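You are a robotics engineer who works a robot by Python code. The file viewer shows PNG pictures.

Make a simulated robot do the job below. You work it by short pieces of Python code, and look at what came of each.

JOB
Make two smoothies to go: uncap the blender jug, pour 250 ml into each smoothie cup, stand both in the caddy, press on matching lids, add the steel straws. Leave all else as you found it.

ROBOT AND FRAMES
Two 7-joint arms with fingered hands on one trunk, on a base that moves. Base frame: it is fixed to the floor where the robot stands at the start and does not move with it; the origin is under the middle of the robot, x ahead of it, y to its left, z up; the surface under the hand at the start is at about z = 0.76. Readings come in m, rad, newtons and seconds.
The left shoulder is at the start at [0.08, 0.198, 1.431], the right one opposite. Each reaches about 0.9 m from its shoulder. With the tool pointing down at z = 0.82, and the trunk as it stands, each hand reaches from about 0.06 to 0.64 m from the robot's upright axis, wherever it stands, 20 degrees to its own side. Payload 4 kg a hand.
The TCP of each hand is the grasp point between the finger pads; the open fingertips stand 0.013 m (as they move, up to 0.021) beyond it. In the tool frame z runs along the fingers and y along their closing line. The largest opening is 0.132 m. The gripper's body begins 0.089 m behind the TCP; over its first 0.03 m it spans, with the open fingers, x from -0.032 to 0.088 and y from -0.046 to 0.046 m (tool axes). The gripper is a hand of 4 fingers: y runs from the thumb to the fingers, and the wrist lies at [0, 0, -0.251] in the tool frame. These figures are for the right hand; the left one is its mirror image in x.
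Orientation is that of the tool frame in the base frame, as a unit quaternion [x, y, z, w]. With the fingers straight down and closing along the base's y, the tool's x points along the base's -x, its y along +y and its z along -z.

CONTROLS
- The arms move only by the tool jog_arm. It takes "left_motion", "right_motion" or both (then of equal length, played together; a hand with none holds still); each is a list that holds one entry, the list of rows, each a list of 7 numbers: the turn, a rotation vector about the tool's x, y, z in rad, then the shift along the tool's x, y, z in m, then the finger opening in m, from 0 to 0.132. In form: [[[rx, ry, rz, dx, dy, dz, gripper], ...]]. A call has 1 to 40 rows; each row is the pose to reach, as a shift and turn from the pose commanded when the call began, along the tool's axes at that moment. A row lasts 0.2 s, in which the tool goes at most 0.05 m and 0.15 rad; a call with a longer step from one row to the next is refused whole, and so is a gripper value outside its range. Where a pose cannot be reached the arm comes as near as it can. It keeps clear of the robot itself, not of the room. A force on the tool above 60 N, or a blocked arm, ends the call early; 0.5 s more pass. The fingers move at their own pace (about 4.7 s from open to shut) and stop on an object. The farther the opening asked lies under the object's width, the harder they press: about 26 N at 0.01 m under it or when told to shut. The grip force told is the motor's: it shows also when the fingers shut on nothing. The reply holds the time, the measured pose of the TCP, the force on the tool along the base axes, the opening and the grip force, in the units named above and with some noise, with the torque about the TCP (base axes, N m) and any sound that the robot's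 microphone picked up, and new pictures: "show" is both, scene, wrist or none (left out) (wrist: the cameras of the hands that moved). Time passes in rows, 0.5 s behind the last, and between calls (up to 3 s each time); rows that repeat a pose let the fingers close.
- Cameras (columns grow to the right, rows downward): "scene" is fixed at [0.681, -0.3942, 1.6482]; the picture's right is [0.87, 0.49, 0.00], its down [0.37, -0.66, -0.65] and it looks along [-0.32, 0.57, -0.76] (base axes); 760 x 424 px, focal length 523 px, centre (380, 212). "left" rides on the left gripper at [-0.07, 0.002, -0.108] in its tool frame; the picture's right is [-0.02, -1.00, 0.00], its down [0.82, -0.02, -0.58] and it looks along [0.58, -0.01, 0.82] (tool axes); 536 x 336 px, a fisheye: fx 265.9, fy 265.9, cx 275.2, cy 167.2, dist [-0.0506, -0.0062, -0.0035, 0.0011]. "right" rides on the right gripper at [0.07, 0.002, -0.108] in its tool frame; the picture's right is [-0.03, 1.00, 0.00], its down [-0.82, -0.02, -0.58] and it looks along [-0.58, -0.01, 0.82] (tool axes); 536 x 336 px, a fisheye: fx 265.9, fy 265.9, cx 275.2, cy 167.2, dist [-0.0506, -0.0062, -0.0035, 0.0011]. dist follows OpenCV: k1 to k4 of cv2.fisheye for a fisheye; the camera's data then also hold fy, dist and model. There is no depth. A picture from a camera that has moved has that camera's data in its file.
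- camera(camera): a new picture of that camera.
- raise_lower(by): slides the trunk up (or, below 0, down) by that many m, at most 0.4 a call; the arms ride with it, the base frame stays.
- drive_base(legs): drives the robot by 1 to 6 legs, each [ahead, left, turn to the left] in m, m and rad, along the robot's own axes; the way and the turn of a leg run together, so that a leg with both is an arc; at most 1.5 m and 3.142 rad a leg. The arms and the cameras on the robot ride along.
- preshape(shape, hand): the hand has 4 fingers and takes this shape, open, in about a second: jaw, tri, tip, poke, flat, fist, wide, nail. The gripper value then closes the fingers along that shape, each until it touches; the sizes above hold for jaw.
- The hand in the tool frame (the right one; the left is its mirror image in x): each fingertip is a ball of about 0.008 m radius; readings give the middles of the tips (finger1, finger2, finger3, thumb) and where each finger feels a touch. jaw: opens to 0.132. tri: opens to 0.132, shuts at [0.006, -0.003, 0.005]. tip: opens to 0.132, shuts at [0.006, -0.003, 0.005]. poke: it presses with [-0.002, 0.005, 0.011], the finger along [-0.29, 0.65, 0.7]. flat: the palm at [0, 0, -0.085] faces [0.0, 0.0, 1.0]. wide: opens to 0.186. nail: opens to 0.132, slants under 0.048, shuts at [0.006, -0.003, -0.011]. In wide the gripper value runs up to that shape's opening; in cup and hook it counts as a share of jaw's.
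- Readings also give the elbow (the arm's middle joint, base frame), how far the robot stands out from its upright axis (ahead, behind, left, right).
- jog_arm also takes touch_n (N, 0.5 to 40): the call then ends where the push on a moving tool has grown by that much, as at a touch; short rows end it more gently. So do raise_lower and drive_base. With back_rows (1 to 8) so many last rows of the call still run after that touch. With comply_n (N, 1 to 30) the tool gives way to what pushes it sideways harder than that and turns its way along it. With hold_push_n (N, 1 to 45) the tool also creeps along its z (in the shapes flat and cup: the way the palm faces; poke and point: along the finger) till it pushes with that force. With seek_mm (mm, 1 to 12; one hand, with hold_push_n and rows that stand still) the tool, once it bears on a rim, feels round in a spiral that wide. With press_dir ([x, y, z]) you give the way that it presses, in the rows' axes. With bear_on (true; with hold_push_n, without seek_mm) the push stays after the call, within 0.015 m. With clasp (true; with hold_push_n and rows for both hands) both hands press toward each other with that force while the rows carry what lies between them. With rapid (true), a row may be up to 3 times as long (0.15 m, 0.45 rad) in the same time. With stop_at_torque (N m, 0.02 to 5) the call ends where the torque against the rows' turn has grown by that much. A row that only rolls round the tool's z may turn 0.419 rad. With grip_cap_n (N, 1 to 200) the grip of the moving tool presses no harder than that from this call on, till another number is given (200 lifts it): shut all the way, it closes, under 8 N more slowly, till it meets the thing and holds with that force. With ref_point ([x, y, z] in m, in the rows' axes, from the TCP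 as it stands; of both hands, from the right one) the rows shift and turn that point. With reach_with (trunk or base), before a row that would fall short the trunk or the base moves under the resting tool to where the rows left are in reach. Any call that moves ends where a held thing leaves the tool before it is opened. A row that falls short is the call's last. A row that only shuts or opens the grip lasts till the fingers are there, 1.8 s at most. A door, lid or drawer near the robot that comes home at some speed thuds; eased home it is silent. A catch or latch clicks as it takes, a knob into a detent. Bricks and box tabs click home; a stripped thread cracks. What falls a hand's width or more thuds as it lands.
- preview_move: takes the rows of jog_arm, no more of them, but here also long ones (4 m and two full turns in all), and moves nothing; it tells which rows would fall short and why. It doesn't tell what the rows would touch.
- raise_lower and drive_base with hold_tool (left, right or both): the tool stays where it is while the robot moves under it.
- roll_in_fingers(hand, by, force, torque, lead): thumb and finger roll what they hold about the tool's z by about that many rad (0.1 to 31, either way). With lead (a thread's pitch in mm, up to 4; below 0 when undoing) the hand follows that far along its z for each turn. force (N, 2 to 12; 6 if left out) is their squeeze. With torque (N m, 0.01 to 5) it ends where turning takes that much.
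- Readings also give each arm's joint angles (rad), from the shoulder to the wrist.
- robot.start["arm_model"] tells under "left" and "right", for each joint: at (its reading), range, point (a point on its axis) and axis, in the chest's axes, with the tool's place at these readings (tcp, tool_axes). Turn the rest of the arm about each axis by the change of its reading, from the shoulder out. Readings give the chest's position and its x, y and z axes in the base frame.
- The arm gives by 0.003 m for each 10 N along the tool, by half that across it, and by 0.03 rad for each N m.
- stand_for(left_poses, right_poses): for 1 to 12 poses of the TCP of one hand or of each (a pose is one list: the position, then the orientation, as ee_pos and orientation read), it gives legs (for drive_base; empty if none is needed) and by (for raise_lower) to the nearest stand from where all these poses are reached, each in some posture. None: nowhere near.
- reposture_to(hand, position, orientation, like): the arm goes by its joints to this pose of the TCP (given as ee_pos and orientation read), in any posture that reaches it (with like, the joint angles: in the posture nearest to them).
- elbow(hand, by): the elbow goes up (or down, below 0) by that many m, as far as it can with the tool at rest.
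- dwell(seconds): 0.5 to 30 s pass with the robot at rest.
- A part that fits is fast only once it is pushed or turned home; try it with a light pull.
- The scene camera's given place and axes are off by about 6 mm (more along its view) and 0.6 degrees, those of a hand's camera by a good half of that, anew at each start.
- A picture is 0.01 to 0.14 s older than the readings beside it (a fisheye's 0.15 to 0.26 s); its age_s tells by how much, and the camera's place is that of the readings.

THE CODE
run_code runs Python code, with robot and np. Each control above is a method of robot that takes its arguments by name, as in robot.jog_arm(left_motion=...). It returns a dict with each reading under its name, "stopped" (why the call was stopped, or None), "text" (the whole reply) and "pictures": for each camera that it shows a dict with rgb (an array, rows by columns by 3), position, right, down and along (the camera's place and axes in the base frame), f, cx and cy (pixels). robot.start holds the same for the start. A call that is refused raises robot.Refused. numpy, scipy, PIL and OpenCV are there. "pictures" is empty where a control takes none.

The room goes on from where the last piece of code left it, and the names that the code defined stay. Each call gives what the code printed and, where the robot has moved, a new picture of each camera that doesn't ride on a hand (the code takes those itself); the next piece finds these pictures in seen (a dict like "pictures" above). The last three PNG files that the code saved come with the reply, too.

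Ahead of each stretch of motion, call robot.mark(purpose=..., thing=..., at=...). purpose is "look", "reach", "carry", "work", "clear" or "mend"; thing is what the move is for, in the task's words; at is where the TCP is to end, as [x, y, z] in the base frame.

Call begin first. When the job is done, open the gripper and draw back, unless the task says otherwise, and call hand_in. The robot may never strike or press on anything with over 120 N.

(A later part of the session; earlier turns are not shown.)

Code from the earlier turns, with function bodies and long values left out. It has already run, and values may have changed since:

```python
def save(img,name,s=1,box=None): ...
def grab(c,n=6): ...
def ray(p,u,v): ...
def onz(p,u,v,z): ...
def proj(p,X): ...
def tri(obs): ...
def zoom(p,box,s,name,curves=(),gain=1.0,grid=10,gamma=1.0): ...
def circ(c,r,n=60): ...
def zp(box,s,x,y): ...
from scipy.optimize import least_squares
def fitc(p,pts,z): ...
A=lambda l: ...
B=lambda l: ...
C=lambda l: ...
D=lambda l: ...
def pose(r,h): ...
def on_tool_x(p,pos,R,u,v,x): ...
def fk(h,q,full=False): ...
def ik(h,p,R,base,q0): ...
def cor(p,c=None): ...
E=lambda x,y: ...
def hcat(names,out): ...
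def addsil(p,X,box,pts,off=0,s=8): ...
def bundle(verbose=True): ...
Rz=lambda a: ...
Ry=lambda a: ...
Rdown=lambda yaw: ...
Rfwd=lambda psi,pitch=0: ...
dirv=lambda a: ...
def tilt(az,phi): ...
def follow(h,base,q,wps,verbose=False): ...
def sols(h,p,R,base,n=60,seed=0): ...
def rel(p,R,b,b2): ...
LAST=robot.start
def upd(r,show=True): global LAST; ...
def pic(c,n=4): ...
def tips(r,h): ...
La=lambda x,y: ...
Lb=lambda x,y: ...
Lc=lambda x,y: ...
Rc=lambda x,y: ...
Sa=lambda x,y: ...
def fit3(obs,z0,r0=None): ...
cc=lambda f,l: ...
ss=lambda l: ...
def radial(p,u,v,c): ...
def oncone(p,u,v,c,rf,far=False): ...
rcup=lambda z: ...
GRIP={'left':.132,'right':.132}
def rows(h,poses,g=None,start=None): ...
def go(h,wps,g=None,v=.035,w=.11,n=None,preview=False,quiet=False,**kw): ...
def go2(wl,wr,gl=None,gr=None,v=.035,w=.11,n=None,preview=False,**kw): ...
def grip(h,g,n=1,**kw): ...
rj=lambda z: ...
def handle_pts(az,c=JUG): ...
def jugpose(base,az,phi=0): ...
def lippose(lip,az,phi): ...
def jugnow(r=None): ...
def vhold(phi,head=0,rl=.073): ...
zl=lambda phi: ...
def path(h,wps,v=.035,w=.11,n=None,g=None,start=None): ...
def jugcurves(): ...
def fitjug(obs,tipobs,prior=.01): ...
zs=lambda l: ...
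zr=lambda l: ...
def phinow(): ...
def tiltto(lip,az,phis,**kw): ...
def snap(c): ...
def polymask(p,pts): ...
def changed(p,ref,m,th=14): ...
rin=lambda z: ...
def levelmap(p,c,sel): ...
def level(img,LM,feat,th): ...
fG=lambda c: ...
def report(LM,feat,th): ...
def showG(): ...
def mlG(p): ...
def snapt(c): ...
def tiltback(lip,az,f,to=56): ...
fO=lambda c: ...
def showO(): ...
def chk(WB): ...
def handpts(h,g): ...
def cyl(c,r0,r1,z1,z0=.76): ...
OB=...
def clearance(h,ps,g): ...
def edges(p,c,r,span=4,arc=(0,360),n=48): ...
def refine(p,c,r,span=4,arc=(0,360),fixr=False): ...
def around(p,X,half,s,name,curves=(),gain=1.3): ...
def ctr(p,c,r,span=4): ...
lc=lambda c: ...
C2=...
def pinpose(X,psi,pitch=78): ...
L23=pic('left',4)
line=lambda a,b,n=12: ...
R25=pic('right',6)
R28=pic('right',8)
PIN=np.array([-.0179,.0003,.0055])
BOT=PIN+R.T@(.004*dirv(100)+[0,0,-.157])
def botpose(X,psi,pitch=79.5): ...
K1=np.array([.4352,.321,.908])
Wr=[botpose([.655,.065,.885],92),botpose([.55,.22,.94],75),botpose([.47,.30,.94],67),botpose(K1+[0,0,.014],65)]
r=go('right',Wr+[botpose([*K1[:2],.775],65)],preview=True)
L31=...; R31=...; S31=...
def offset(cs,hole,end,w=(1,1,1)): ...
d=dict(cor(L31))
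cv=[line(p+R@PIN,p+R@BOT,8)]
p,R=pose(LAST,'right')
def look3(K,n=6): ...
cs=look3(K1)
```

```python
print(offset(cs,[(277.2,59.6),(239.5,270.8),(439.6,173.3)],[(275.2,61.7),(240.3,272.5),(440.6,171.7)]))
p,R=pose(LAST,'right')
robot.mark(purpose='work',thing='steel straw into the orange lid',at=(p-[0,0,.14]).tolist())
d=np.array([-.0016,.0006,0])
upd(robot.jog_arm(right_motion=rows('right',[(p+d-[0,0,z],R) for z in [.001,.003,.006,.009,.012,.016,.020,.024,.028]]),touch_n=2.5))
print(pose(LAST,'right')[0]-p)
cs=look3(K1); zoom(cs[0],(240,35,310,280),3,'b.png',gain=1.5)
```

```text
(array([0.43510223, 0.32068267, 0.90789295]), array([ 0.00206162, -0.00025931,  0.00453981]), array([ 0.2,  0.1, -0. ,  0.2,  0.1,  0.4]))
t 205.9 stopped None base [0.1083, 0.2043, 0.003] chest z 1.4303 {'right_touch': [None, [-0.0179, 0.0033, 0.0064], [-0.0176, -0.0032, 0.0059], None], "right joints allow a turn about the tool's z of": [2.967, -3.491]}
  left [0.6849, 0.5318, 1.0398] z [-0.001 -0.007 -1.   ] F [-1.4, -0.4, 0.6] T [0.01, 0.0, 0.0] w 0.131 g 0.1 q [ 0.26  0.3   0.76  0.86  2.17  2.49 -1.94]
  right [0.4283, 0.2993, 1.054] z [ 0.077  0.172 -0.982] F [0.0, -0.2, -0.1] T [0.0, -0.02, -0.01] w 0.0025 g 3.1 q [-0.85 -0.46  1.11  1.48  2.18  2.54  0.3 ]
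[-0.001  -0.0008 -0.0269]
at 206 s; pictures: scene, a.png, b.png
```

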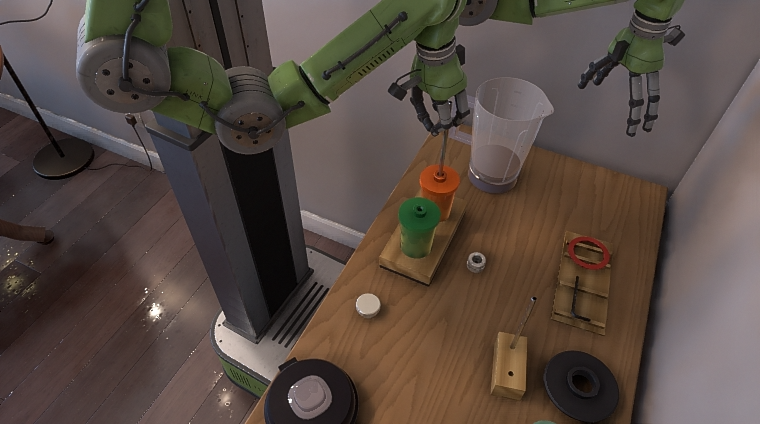

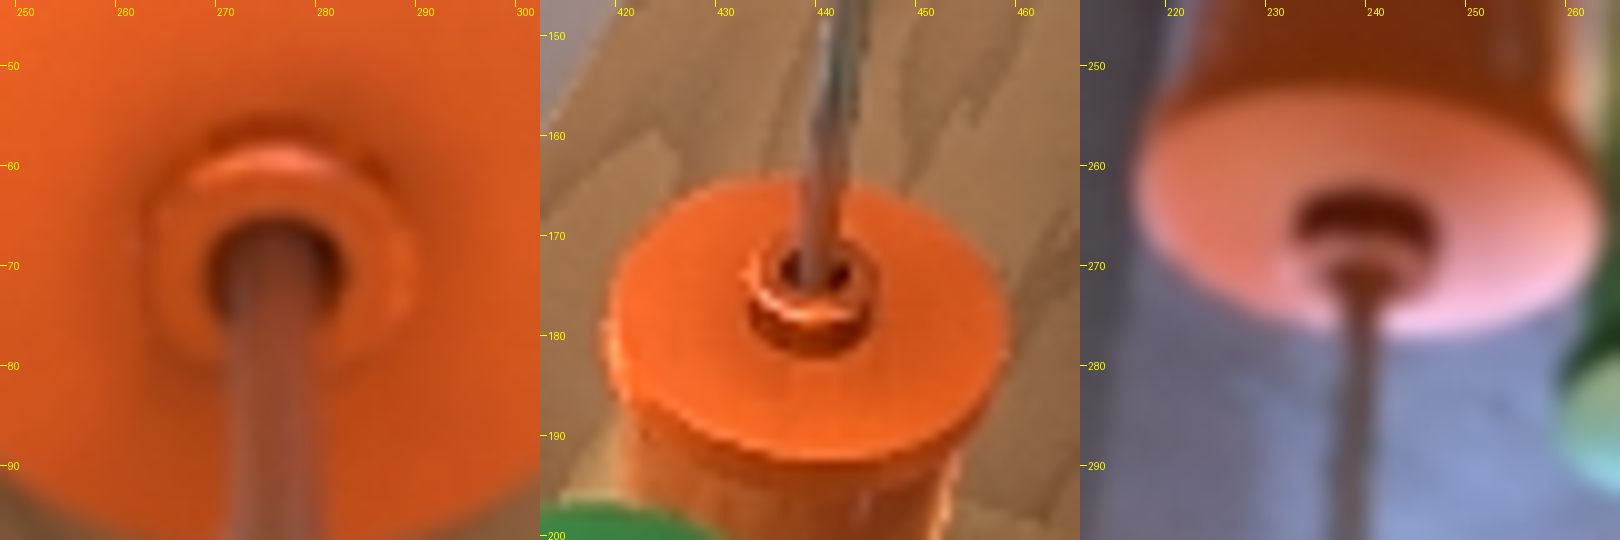

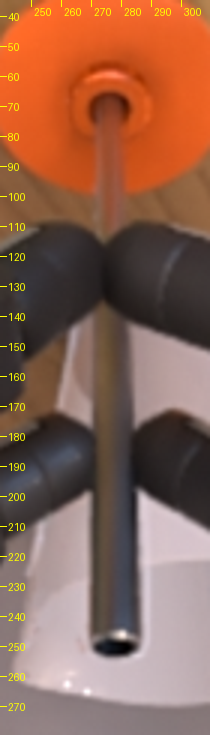

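```python
p,R=pose(LAST,'right')
go('right',[(p-[0,0,.096],R)],v=.012)
go('right',[(p-[0,0,.117],R)],v=.004,touch_n=1.8)
print(pose(LAST,'right')[0]-p)
R32=pic('right',4); S32=pic('scene',4); L32=pic('left',4)
zoom(cor(R32),(190,60,360,290),3,'a1.png',gain=1.4); zoom(cor(S32),(395,110,485,230),6,'a2.png',gain=1.4); zoom(cor(L32),(195,200,305,320),6,'a3.png',gain=1.4); hcat(['a1.png','a2.png','a3.png'],'a.png')
```

```text
t 208.3 stopped None base [0.1083, 0.2043, 0.003] chest z 1.4303 {'right_touch': [None, [-0.0183, 0.004, 0.0056], [-0.0175, -0.0036, 0.0062], None], "right joints allow a turn about the tool's z of": [2.443, -3.665]}
  left [0.6849, 0.5318, 1.0398] z [-0.001 -0.007 -1.   ] F [0.4, 0.2, -0.4] T [0.02, -0.02, 0.02] w 0.131 g 0.2 q [ 0.26  0.3   0.76  0.86  2.17  2.49 -1.94]
  right [0.4273, 0.3002, 0.9563] z [ 0.075  0.171 -0.982] F [0.1, -0.5, -0.3] T [0.01, -0.01, 0.01] w 0.0025 g 2.6 q [-0.85 -0.38  0.77  1.54  2.44  2.17  0.55]
t 211.2 stopped stopped in row 7 (right hand): the force on the tool changed by as much as was asked; the commanded pose now lies on the row's line, as far along as the tool got base [0.1083, 0.2043, 0.003] chest z 1.4302 {'right_touch': [None, [-0.0179, 0.0049, 0.0058], [-0.0178, -0.0038, 0.0058], None], "right joints allow a turn about the tool's z of": [2.443, -3.665], 'stopped in row 7 (right hand)': "the force on the tool changed by as much as was asked; the commanded pose now lies on the row's line, as far along as the tool got"}
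  left [0.685, 0.5318, 1.0398] z [-0.001 -0.007 -1.   ] F [0.2, -1.1, 0.1] T [0.0, -0.01, 0.0] w 0.131 g 0.0 q [ 0.26  0.3   0.76  0.86  2.17  2.49 -1.94]
  right [0.4276, 0.2987, 0.9393] z [ 0.077  0.172 -0.982] F [-0.2, 0.0, 0.2] T [0.04, 0.01, -0.02] w 0.0027 g 3.4 q [-0.84 -0.37  0.72  1.53  2.48  2.09  0.58]
[-0.0007 -0.0006 -0.1147]
at 211 s; pictures: scene, a.png
```

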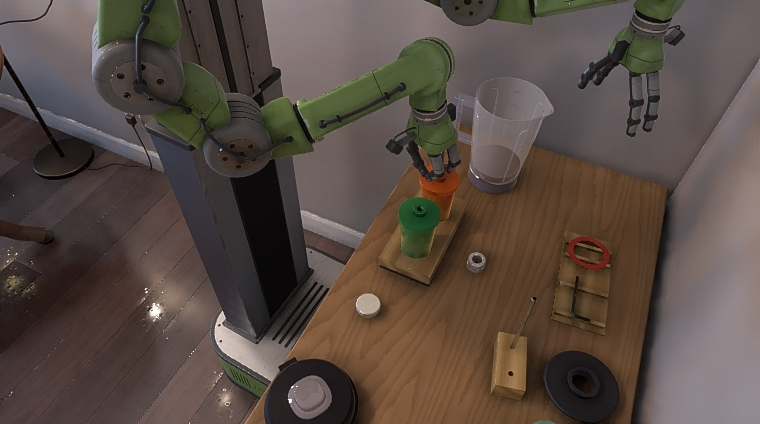

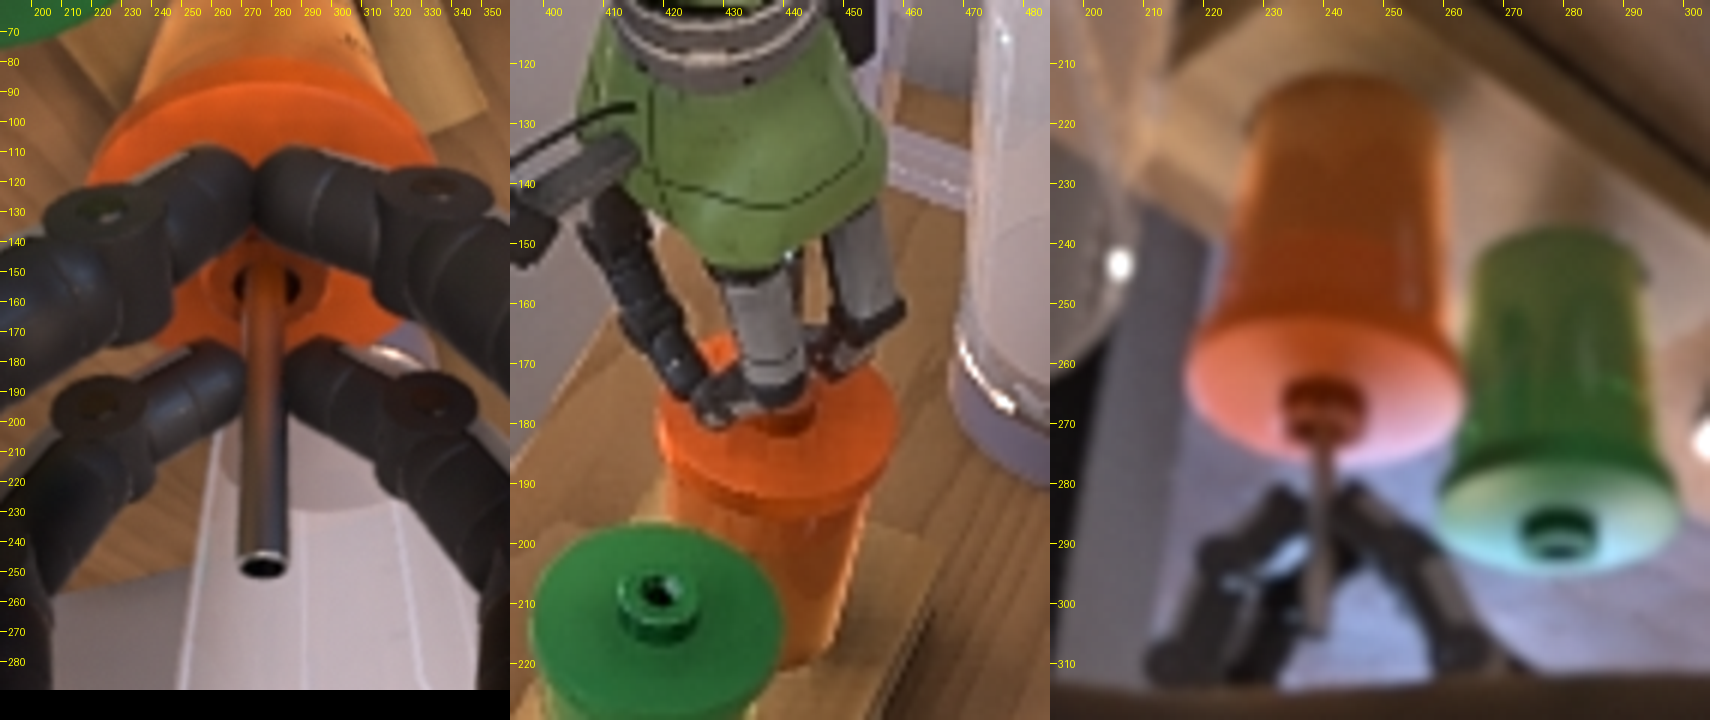

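```python
p,R=pose(LAST,'right')
robot.mark(purpose='clear',thing='steel straw',at=(p+[0,0,.07]).tolist())
grip('right',.023)
X1=np.array([.6896,.0956])
Wr=[(p+[0,0,.06],R),pinpose([.50,.265,1.02],73,79),pinpose([.665,.115,1.015],96),pinpose([*X1,.985],100)]
OB['s2']=cyl(K1,.004,.004,.975)
ps=path('right',Wr,.03); clearance('right',ps,.023); clearance('right',ps[4:],.023)
r=go('right',Wr,preview=True)
if 'every row' in r['text']:
    robot.mark(purpose='reach',thing='second steel straw',at=pinpose([*X1,.927],100)[0].tolist())
    go('right',Wr,v=.03)
    p,R=pose(LAST,'right'); print('pin',p+R@PIN)
    go('right',[pinpose([*X1,.972],100),pinpose([*X1,.9265],100)],v=.015)
    p,R=pose(LAST,'right'); print('pin',p+R@PIN)
    R33=pic('right',8)
    zoom(cor(R33),(235,20,325,300),4,'a1.png',gain=1.8,gamma=.8); zoom(cor(R28),(235,20,325,300),4,'a2.png',gain=1.8,gamma=.8);zoom(cor(R25),(235,20,325,300),4,'a3.png',gain=1.8,gamma=.8); hcat(['a1.png','a2.png','a3.png'],'a.png')
```

```text
t 212.1 stopped None base [0.1083, 0.2043, 0.003] chest z 1.4303 {'left_mean force': [-0.11, 0.04, 0.02], 'right_mean force': [-0.31, 0.01, 0.15], "right joints allow a turn about the tool's z of": [2.443, -3.665]}
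  left [0.6848, 0.5317, 1.0399] z [-0.001 -0.007 -1.   ] F [-0.8, -0.1, 0.5] T [0.05, 0.04, -0.01] w 0.131 g 0.2 q [ 0.26  0.3   0.76  0.86  2.17  2.49 -1.94]
  right [0.4275, 0.2987, 0.9394] z [ 0.077  0.172 -0.982] F [-0.9, -0.1, -0.1] T [0.02, 0.03, 0.0] w 0.0229 g 0.0 q [-0.84 -0.37  0.72  1.53  2.48  2.09  0.58]
right 17 {'oc': (0.018, 0), 'gc': (0.024, 0), 's1': (0.015, 16), 's2': (0.006, 1)}
right 13 {'s1': (0.015, 12), 's2': (0.038, 0)}
15 every row is in reach
right fingertips at the last pose, as now bent (base frame): [[0.677, 0.057, 0.978], [0.672, 0.092, 0.985], [0.711, 0.099, 0.986], [0.717, 0.063, 0.978]]
t 216.6 stopped None base [0.1083, 0.2043, 0.003] chest z 1.4304 {"right joints allow a turn about the tool's z of": [4.014, -2.094]}
  left [0.685, 0.5313, 1.0399] z [-0.001 -0.007 -1.   ] F [1.1, -0.1, -0.1] T [0.01, 0.0, -0.01] w 0.131 g 0.1 q [ 0.26  0.29  0.77  0.87  2.16  2.5  -1.94]
  right [0.6956, 0.0769, 0.9869] z [-0.036  0.207 -0.978] F [0.0, 1.1, -0.4] T [-0.05, 0.0, -0.02] w 0.023 g 0.0 q [-0.04  0.27  0.76  0.73  2.56  2.23 -0.89]
pin [0.69210506 0.0952286  0.98528822]
t 218.2 stopped None base [0.1083, 0.2043, 0.003] chest z 1.4304 {"right joints allow a turn about the tool's z of": [3.84, -2.269]}
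  left [0.6851, 0.5313, 1.0399] z [-0.001 -0.007 -1.   ] F [0.5, -0.4, -0.2] T [-0.03, 0.0, 0.01] w 0.131 g 0.0 q [ 0.26  0.29  0.77  0.87  2.16  2.5  -1.94]
  right [0.6936, 0.0784, 0.9277] z [-0.039  0.207 -0.978] F [-0.4, 0.0, -0.6] T [-0.02, 0.01, -0.02] w 0.023 g 0.1 q [-0.04  0.31  0.59  0.72  2.68  2.02 -0.79]
pin [0.69009509 0.09672717 0.92609359]
at 218 s; pictures: scene, a.png
```

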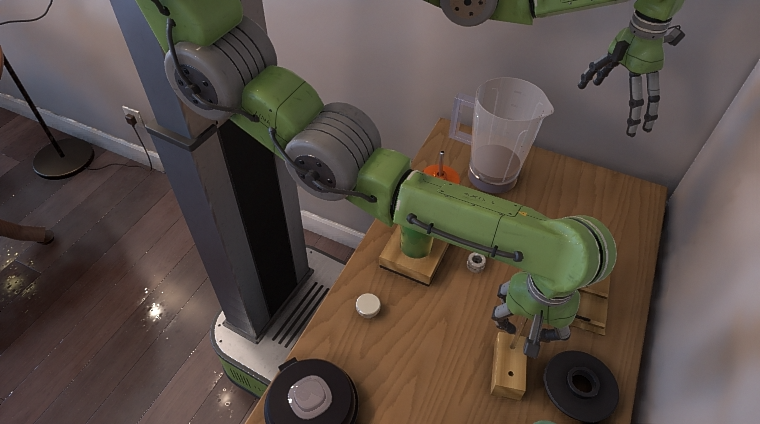

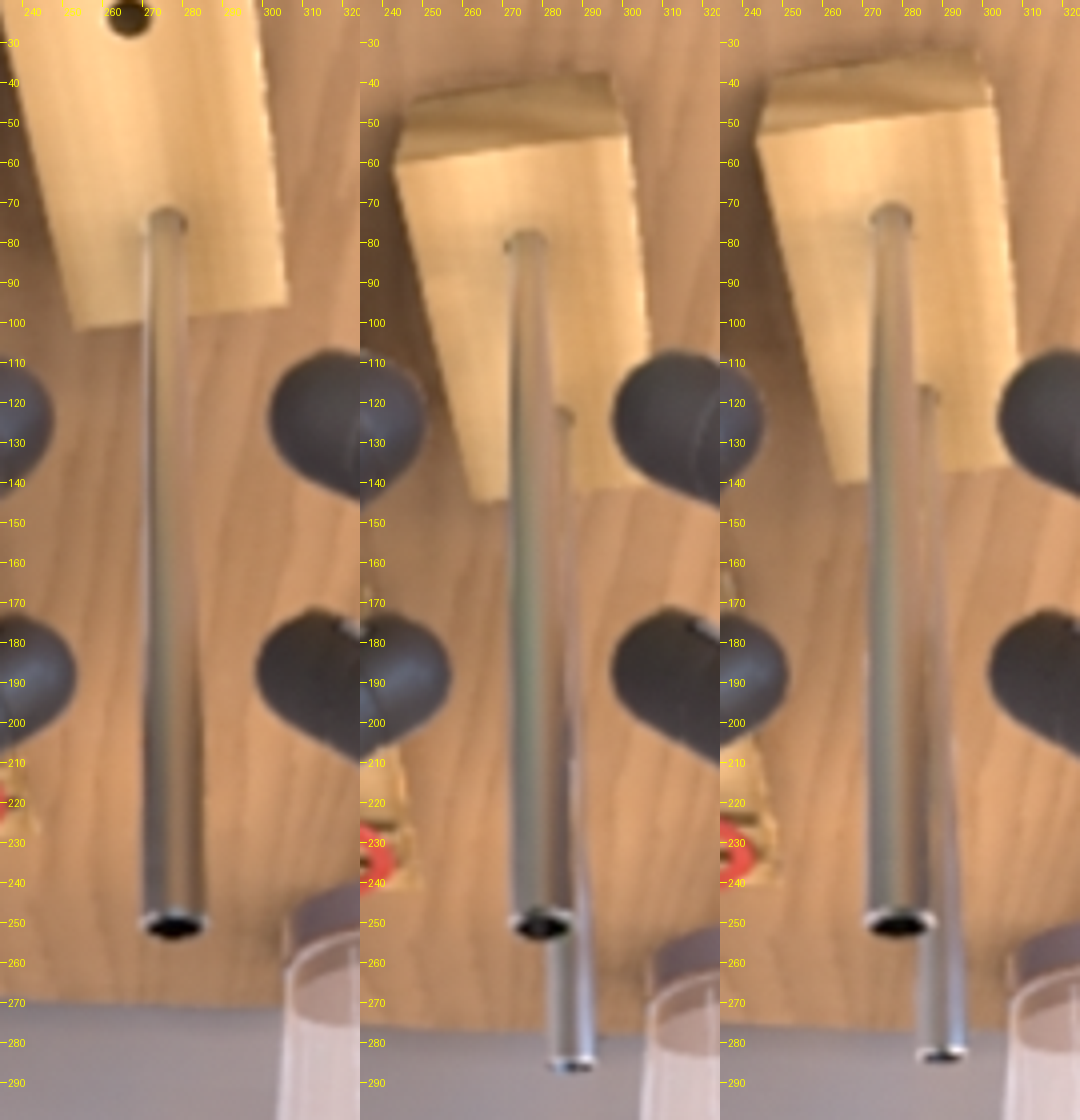

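```python
p,R=pose(LAST,'right'); q=p-dirv(100)*.0022+R[:,1]*.0003
GRIP['right']=0.
upd(robot.jog_arm(right_motion=rows('right',[(q,R)]*3,[.023,0,0]),grip_cap_n=6))
print(LAST['right_fingertips'])
t=LAST.get('right_touch')
if t and t[1] and t[2] and abs(t[1][0]+.018)<.002 and abs(t[2][0]+.018)<.002:
    p,R=pose(LAST,'right'); print('pinch',p+R@PIN)
    robot.mark(purpose='carry',thing='second steel straw',at=pinpose([*C2,.937],70)[0].tolist())
    go('right',[(p+[0,0,.072],R)],v=.01)
R34=pic('right',6); S34=pic('scene',6); p,R=pose(LAST,'right'); X=p+R@PIN
cv=[line(X+[0,0,.036],X-[0,0,.164],11)]
zoom(cor(R34),(235,10,325,300),4,'a1.png',cv,gain=1.8,gamma=.8); zoom(cor(S34),(480,270,570,390),9,'a2.png',cv,gain=1.4); hcat(['a1.png','a2.png'],'a.png')
```

```text
t 219.9 stopped None base [0.1083, 0.2043, 0.003] chest z 1.4304 {'left_mean force': [0.08, 0.07, 0.23], 'right_mean force': [0.31, -0.23, 0.44], 'right_touch': [None, [-0.0198, 0.0042, 0.0059], [-0.0198, -0.0044, 0.0059], None], "right joints allow a turn about the tool's z of": [3.84, -2.269]}
  left [0.6851, 0.5313, 1.0399] z [-0.001 -0.007 -1.   ] F [0.6, -0.2, 0.4] T [-0.01, 0.05, -0.01] w 0.131 g 0.1 q [ 0.26  0.29  0.77  0.87  2.16  2.5  -1.94]
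  right [0.694, 0.0756, 0.9288] z [-0.036  0.207 -0.978] F [0.1, 0.4, 0.3] T [-0.02, -0.01, 0.02] w 0.0 g 3.4 q [-0.03  0.31  0.59  0.72  2.68  2.02 -0.8 ]
[[0.0176, 0.0073, 0.0055], [-0.0174, 0.0102, 0.0061], [-0.0186, -0.0096, 0.0061], [0.0193, -0.0063, 0.0051]]
pinch [0.69050506 0.0939286  0.92718822]
t 222.2 stopped None base [0.1083, 0.2043, 0.003] chest z 1.4304 {'right_touch': [None, [-0.0192, 0.0035, 0.0064], [-0.02, -0.004, 0.0061], None], "right joints allow a turn about the tool's z of": [4.014, -2.094]}
  left [0.685, 0.5313, 1.0399] z [-0.001 -0.007 -1.   ] F [-0.1, 0.3, -0.3] T [-0.04, -0.01, -0.01] w 0.131 g 0.0 q [ 0.26  0.29  0.77  0.87  2.16  2.5  -1.94]
  right [0.6931, 0.0748, 1.0007] z [-0.036  0.207 -0.978] F [-0.1, -0.6, 0.3] T [0.0, 0.01, -0.03] w 0.0 g 3.0 q [-0.03  0.25  0.79  0.75  2.52  2.29 -0.92]
at 222 s; pictures: scene, a.png
```

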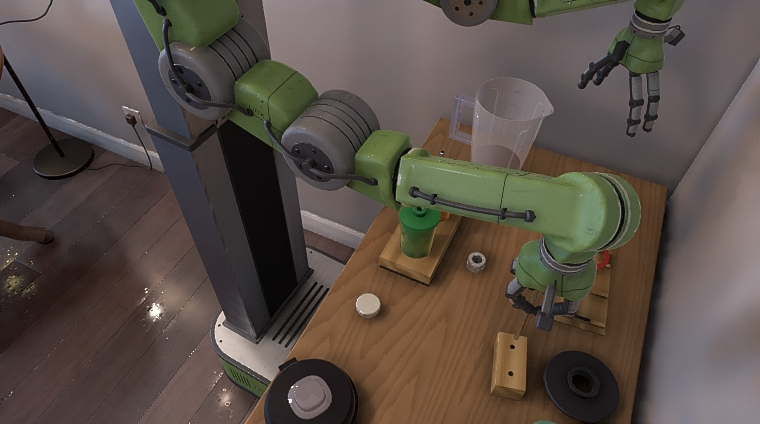

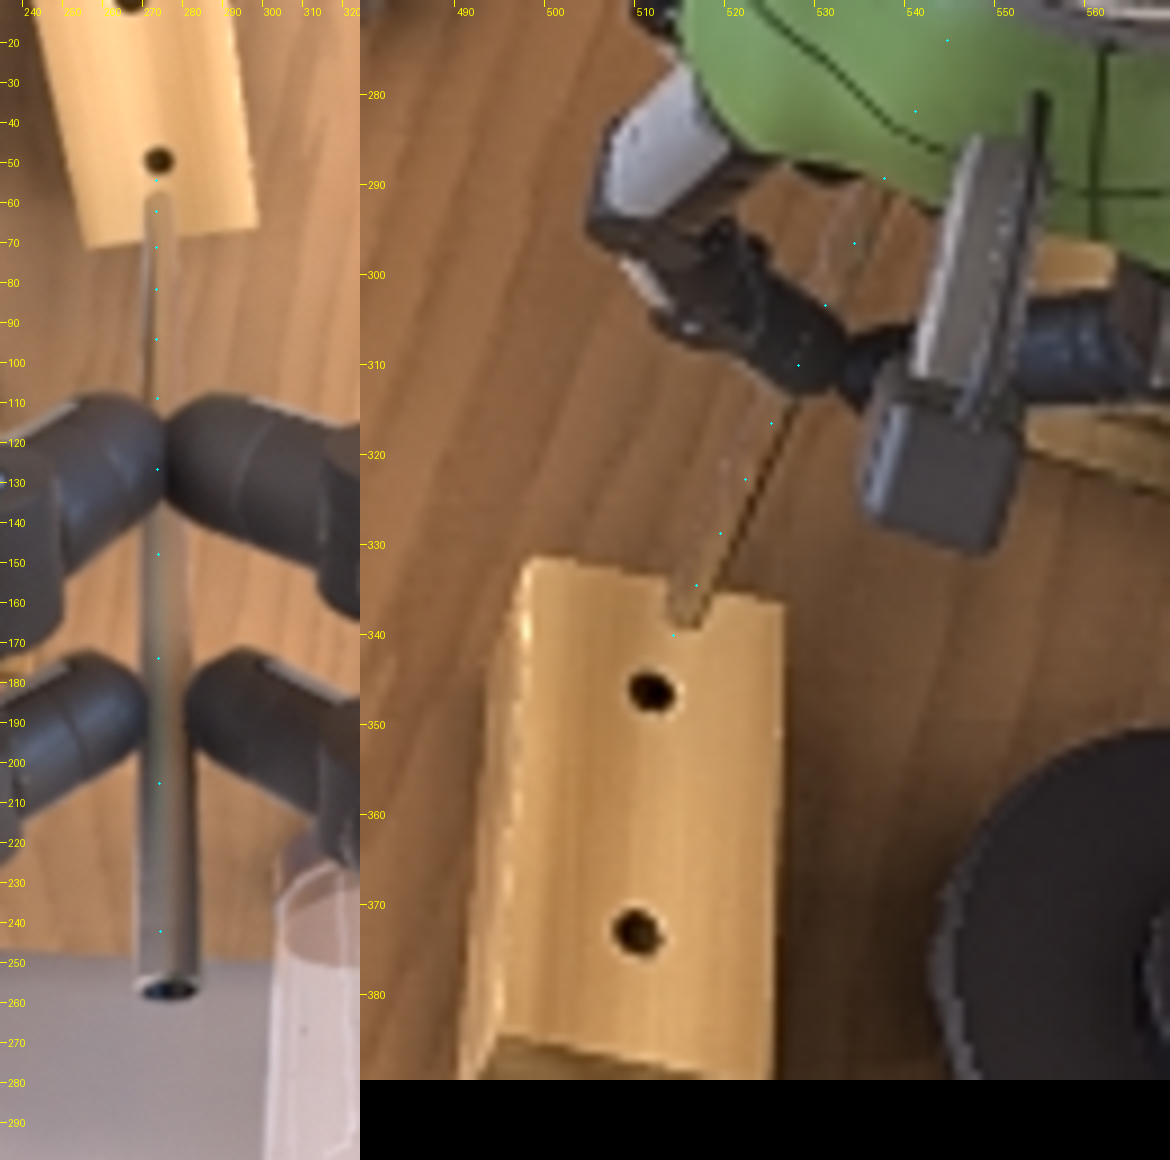

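```python
K2,e=tri([(cor(S32),419,208.7),(cor(L32),279.2,289.3)]); print(K2,e)
K2=np.array([.4408,.2175,.908])
BOT=BOT+Rfwd(65,79.5).T@[-.0005,.0005,-.0085]
Wr=[botpose([.64,.115,.89],92,78.5),botpose([.53,.18,.94],75,78.5),botpose([.465,.21,.935],67,78.5),botpose(K2+[0,0,.006],65,78.5)]
r=go('right',Wr+[botpose([*K2[:2],.772],65,78.5)],preview=True)
if 'every row' not in r['text']:
    Wr=[botpose([.64,.115,.89],90,77),botpose([.53,.18,.925],70,75),botpose([.465,.21,.923],62,76.5),botpose(K2+[0,0,.006],60,78.5)]
    r=go('right',Wr+[botpose([*K2[:2],.772],60,78.5)],preview=True)
if 'every row' in r['text']:
    go('right',Wr,v=.025); p,R=pose(LAST,'right'); print('bot',p+R@BOT)
    cs=look3(K2)
```

```text
[0.44055865 0.22001349 0.90376992] [array([0.4, 0.6]), array([-0.6,  0.4])]
16 every row is in reach
right fingertips at the last pose, as now bent (base frame): [[0.418, 0.184, 0.929], [0.43, 0.218, 0.935], [0.448, 0.21, 0.935], [0.429, 0.178, 0.929]]
t 226.5 stopped None base [0.1083, 0.2043, 0.003] chest z 1.4273 {'right_touch': [None, [-0.0201, 0.0038, 0.0063], [-0.0208, -0.0044, 0.0055], None], "right joints allow a turn about the tool's z of": [3.142, -3.142]}
  left [0.6848, 0.5314, 1.04] z [-0.001 -0.007 -1.   ] F [-0.3, 0.2, 0.7] T [-0.03, 0.03, 0.02] w 0.131 g 0.0 q [ 0.26  0.3   0.78  0.85  2.17  2.5  -1.94]
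  right [0.4288, 0.1973, 1.0777] z [ 0.084  0.179 -0.98 ] F [-0.1, -0.3, 0.4] T [0.0, -0.02, -0.01] w 0.0 g 3.2 q [-0.59 -0.86  1.37  1.63  2.19  2.6   0.02]
bot [0.4369906  0.21766406 0.91032671]
at 227 s; pictures: scene, a.png
```

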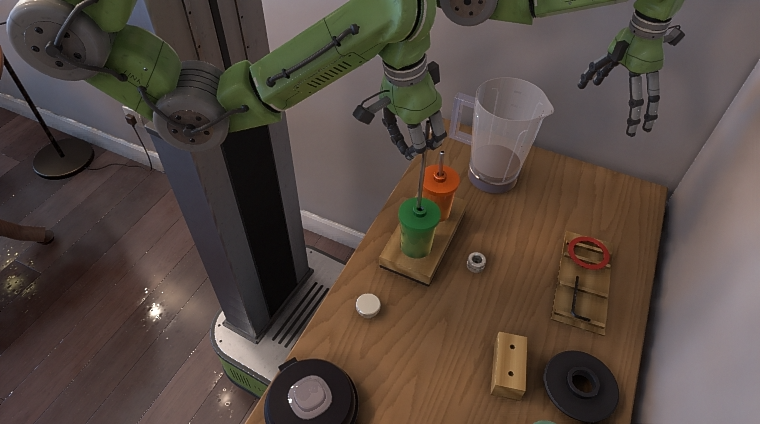

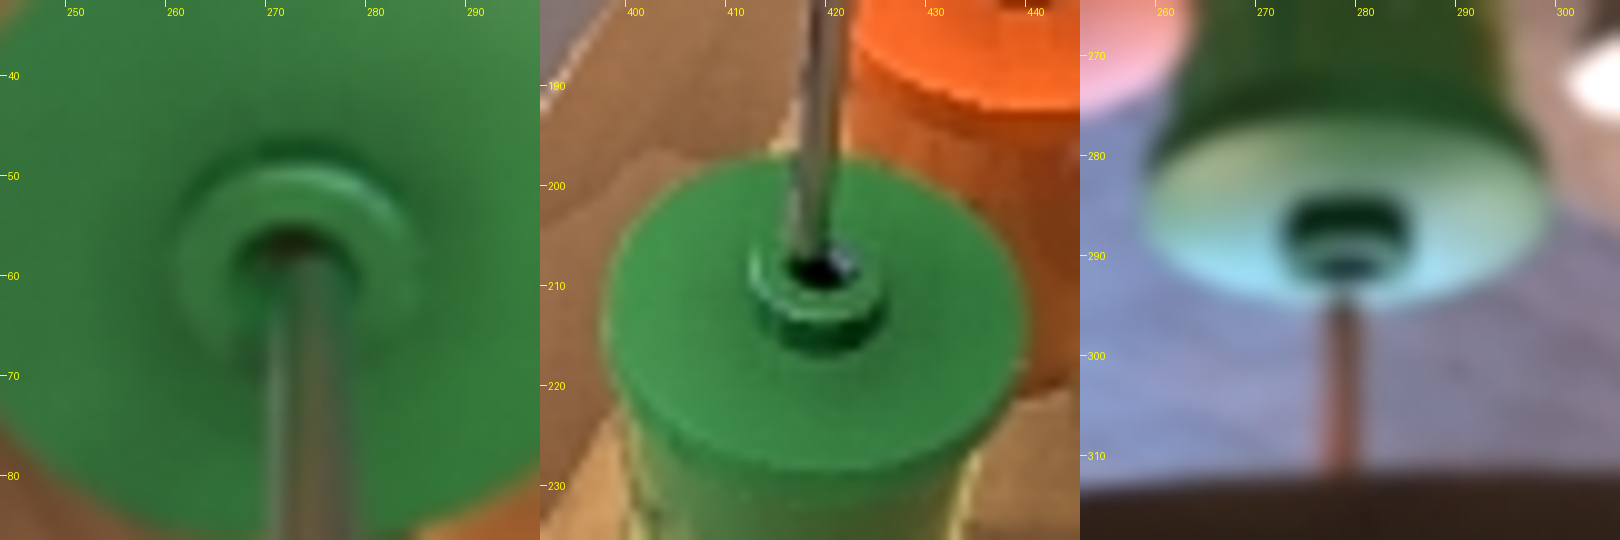

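```python
Xh,d,e=offset(cs,[(273.1,60.3),(279.1,290.7),(419.3,208.2)],[(274.4,62.1),(278.8,292.8),(418.2,206.0)]); print(Xh,d,e)
p,R=pose(LAST,'right')
robot.mark(purpose='work',thing='steel straw into the green lid',at=(p-[0,0,.14]).tolist())
d=np.r_[-d[:2],0]
upd(robot.jog_arm(right_motion=rows('right',[(p+d-[0,0,z],R) for z in [.001,.003,.006,.009,.012,.016,.020,.024,.028]]),touch_n=2.5))
print(pose(LAST,'right')[0]-p)
cs=look3(K2,3); zoom(cs[0],(240,35,310,280),3,'b.png',gain=1.5)
```

```text
[0.44025274 0.21945105 0.90630478] [-0.00144205  0.00027717  0.0049786 ] [ 0.  -0.3 -0.4  0.3  0.7  0.1]
t 228.7 stopped None base [0.1083, 0.2043, 0.003] chest z 1.4273 {'right_touch': [None, [-0.02, 0.0043, 0.0062], [-0.0201, -0.0039, 0.0064], None], "right joints allow a turn about the tool's z of": [3.142, -3.316]}
  left [0.6849, 0.5315, 1.04] z [-0.001 -0.007 -1.   ] F [-0.3, -1.3, 0.1] T [0.0, 0.0, 0.03] w 0.131 g 0.1 q [ 0.26  0.3   0.78  0.85  2.17  2.5  -1.94]
  right [0.4312, 0.196, 1.0524] z [ 0.084  0.179 -0.98 ] F [0.4, -1.0, -0.3] T [0.02, 0.02, 0.0] w 0.0 g 2.7 q [-0.58 -0.8   1.24  1.66  2.26  2.5   0.08]
[ 0.0024 -0.0013 -0.0253]
at 229 s; pictures: scene, a.png, b.png
```

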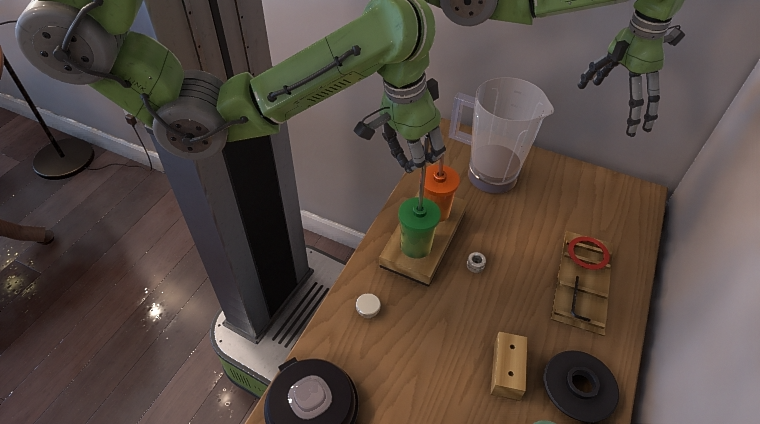

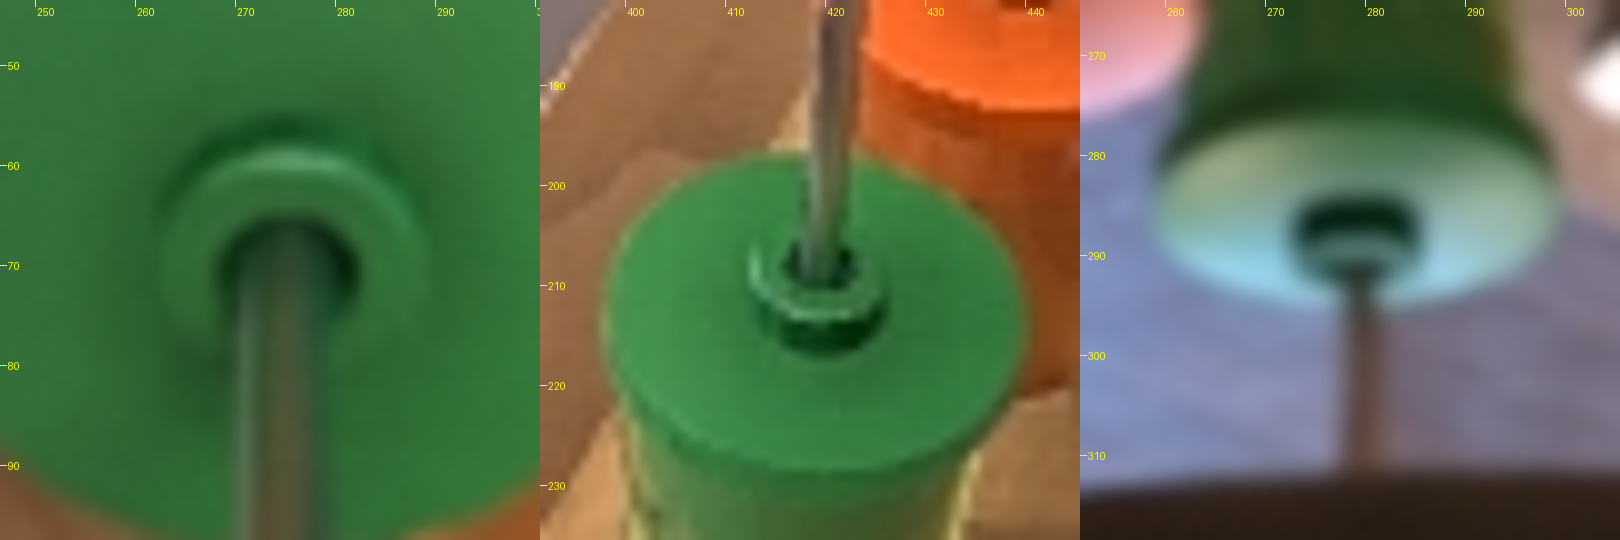

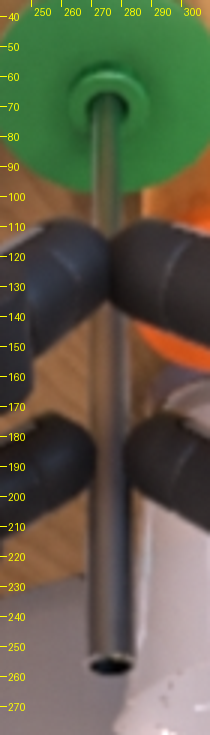

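```python
p,R=pose(LAST,'right')
go('right',[(p-[0,0,.098],R)],v=.012)
go('right',[(p-[0,0,.118],R)],v=.004,touch_n=1.8)
print(pose(LAST,'right')[0]-p)
p,R=pose(LAST,'right')
end=np.array([.50,.0,1.02])
robot.mark(purpose='clear',thing='steel straw',at=end.tolist())
grip('right',.023)
OB['s1']=cyl(K2,.004,.004,.975)
Wr=[(p+[0,0,.06],R),([.45,.12,1.02],Rfwd(55,80)),(end,Rfwd(45,80))]
n=22; g=np.interp(np.arange(n),[0,n-3],[.028,.132])
clearance('right',path('right',Wr,n=n),g)
r=go('right',Wr,g=g,n=n,preview=True)
if 'every row' in r['text']: go('right',Wr,g=g,n=n,grip_cap_n=200)
SF=pic('scene',6); LF=pic('left',4); RF=pic('right',4)
zoom(SF,(300,50,700,424),3,'s.png',gain=1.3,grid=0); zoom(LF,(0,0,536,336),2,'l.png',gain=1.3,grid=0); zoom(RF,(0,0,536,336),2,'r.png',gain=1.3,grid=0)
```

```text
t 231.3 stopped None base [0.1083, 0.2043, 0.003] chest z 1.4273 {'right_touch': [None, [-0.0195, 0.0036, 0.006], [-0.0205, -0.004, 0.0055], None], "right joints allow a turn about the tool's z of": [2.793, -3.491]}
  left [0.6848, 0.5314, 1.04] z [-0.001 -0.007 -1.   ] F [0.0, 0.2, 0.6] T [0.0, 0.0, 0.01] w 0.131 g 0.0 q [ 0.26  0.3   0.78  0.85  2.17  2.5  -1.94]
  right [0.433, 0.196, 0.9523] z [ 0.084  0.179 -0.98 ] F [0.5, -0.9, -0.4] T [0.04, -0.03, -0.03] w 0.0 g 3.5 q [-0.58 -0.67  0.87  1.69  2.52  2.12  0.31]
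t 233.3 stopped stopped in row 7 (right hand): the force on the tool changed by as much as was asked; the commanded pose now lies on the row's line, as far along as the tool got base [0.1083, 0.2043, 0.003] chest z 1.4272 {'right_touch': [None, [-0.02, 0.0027, 0.0063], [-0.0206, -0.0035, 0.0067], None], "right joints allow a turn about the tool's z of": [2.618, -3.491], 'stopped in row 7 (right hand)': "the force on the tool changed by as much as was asked; the commanded pose now lies on the row's line, as far along as the tool got"}
  left [0.6849, 0.5315, 1.0399] z [-0.001 -0.007 -1.   ] F [-0.8, 0.3, -0.4] T [0.02, 0.0, -0.02] w 0.131 g 0.0 q [ 0.26  0.3   0.78  0.84  2.17  2.5  -1.94]
  right [0.4305, 0.1974, 0.9375] z [ 0.084  0.179 -0.98 ] F [-0.1, -0.2, -0.9] T [-0.02, 0.02, -0.01] w 0.0 g 2.9 q [-0.58 -0.66  0.83  1.68  2.55  2.06  0.35]
[-0.0007  0.0014 -0.1149]
t 234.3 stopped None base [0.1083, 0.2043, 0.003] chest z 1.4273 {'left_mean force': [-0.24, -0.08, 0.07], 'right_mean force': [0.07, 0.1, -0.11], "right joints allow a turn about the tool's z of": [2.618, -3.491]}
  left [0.6848, 0.5314, 1.04] z [-0.001 -0.007 -1.   ] F [-0.1, 0.4, -0.2] T [-0.01, 0.02, 0.0] w 0.131 g 0.0 q [ 0.26  0.3   0.78  0.84  2.17  2.5  -1.94]
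  right [0.4304, 0.1975, 0.9377] z [ 0.084  0.179 -0.98 ] F [-0.4, 1.1, 0.0] T [0.01, 0.01, 0.04] w 0.0236 g 0.1 q [-0.58 -0.66  0.83  1.68  2.55  2.06  0.35]
right 22 {'oc': (0.055, 0), 'gc': (0.01, 0), 's1': (0.01, 0)}
22 every row is in reach
right fingertips at the last pose, as now bent (base frame): [[0.476, 0.001, 1.013], [0.501, 0.026, 1.019], [0.527, -0.001, 1.02], [0.502, -0.027, 1.013]]
t 239.4 stopped None base [0.1083, 0.2043, 0.003] chest z 1.4237 {"right joints allow a turn about the tool's z of": [3.491, 0.0]}
  left [0.684, 0.5313, 1.0406] z [-0.001 -0.007 -1.   ] F [0.7, 0.3, 0.0] T [0.0, -0.03, 0.06] w 0.131 g 0.0 q [ 0.26  0.28  0.83  0.81  2.17  2.49 -1.93]
  right [0.502, -0.0016, 1.0214] z [ 0.119  0.123 -0.985] F [0.4, 0.0, -0.3] T [-0.01, 0.0, -0.01] w 0.132 g 0.0 q [ 0.14 -0.7   1.15  1.6   2.28  2.53 -0.3 ]
at 239 s; pictures: scene, s.png, l.png, r.png
```

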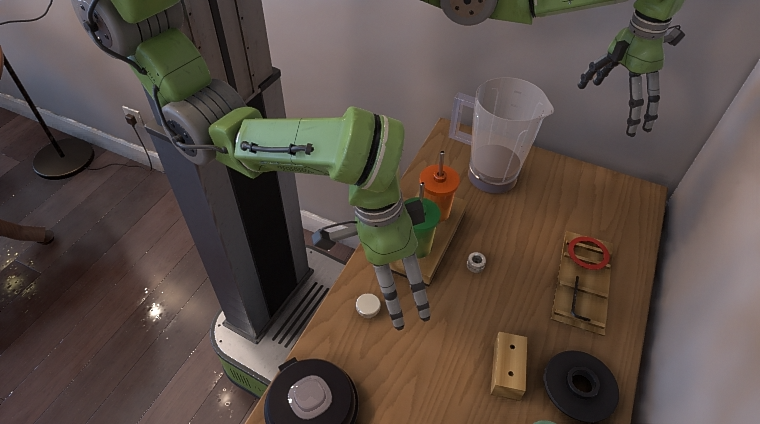

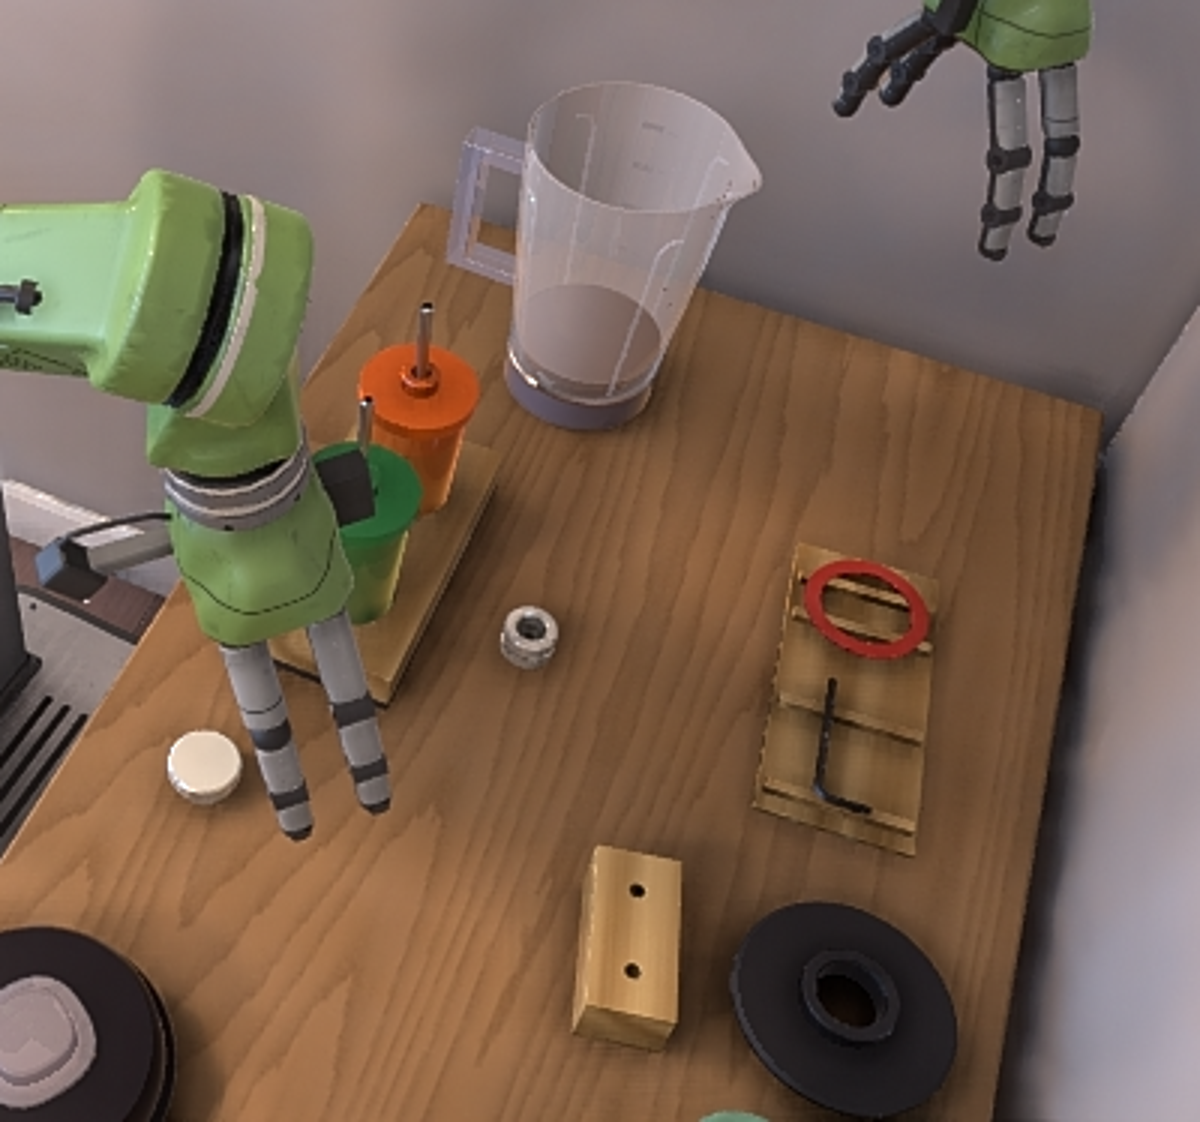

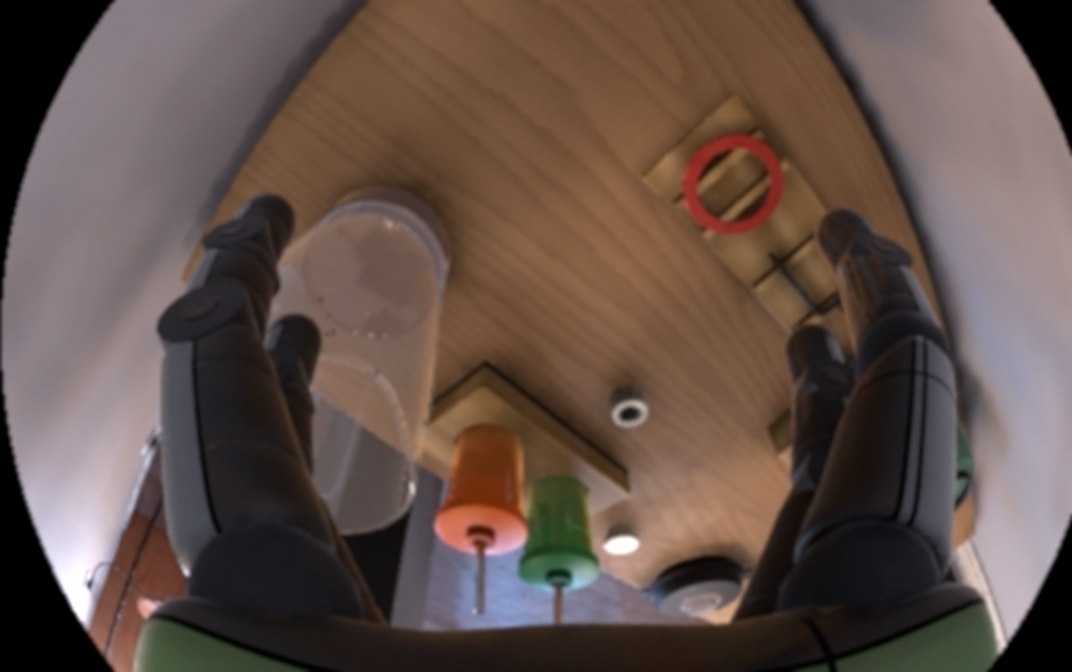

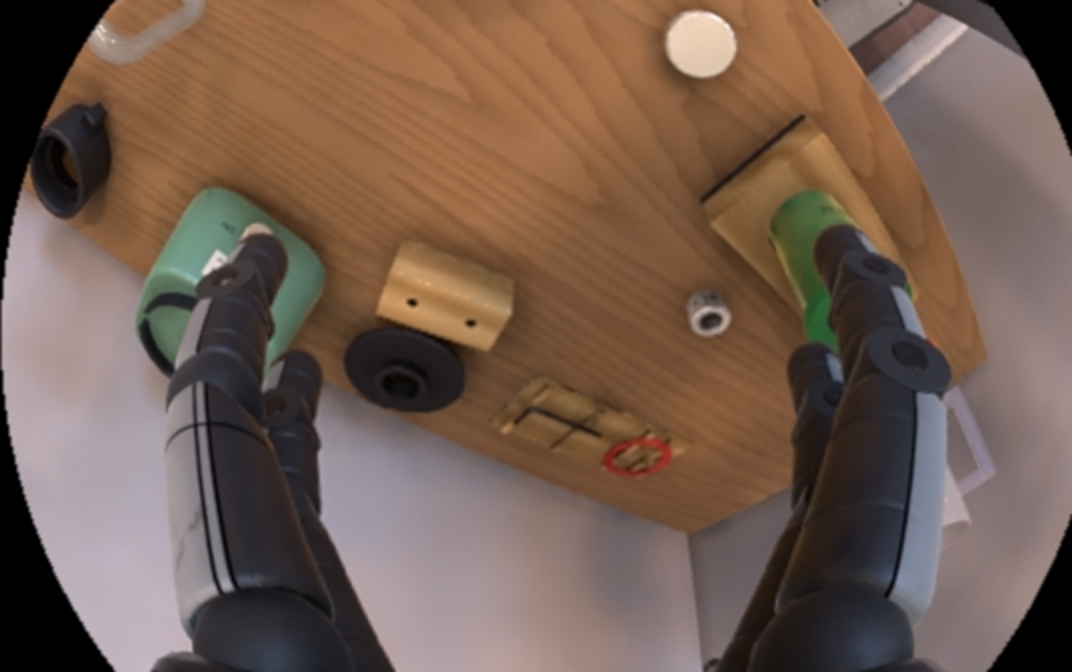

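Request:
hand_in()

```text
Handed in.
```

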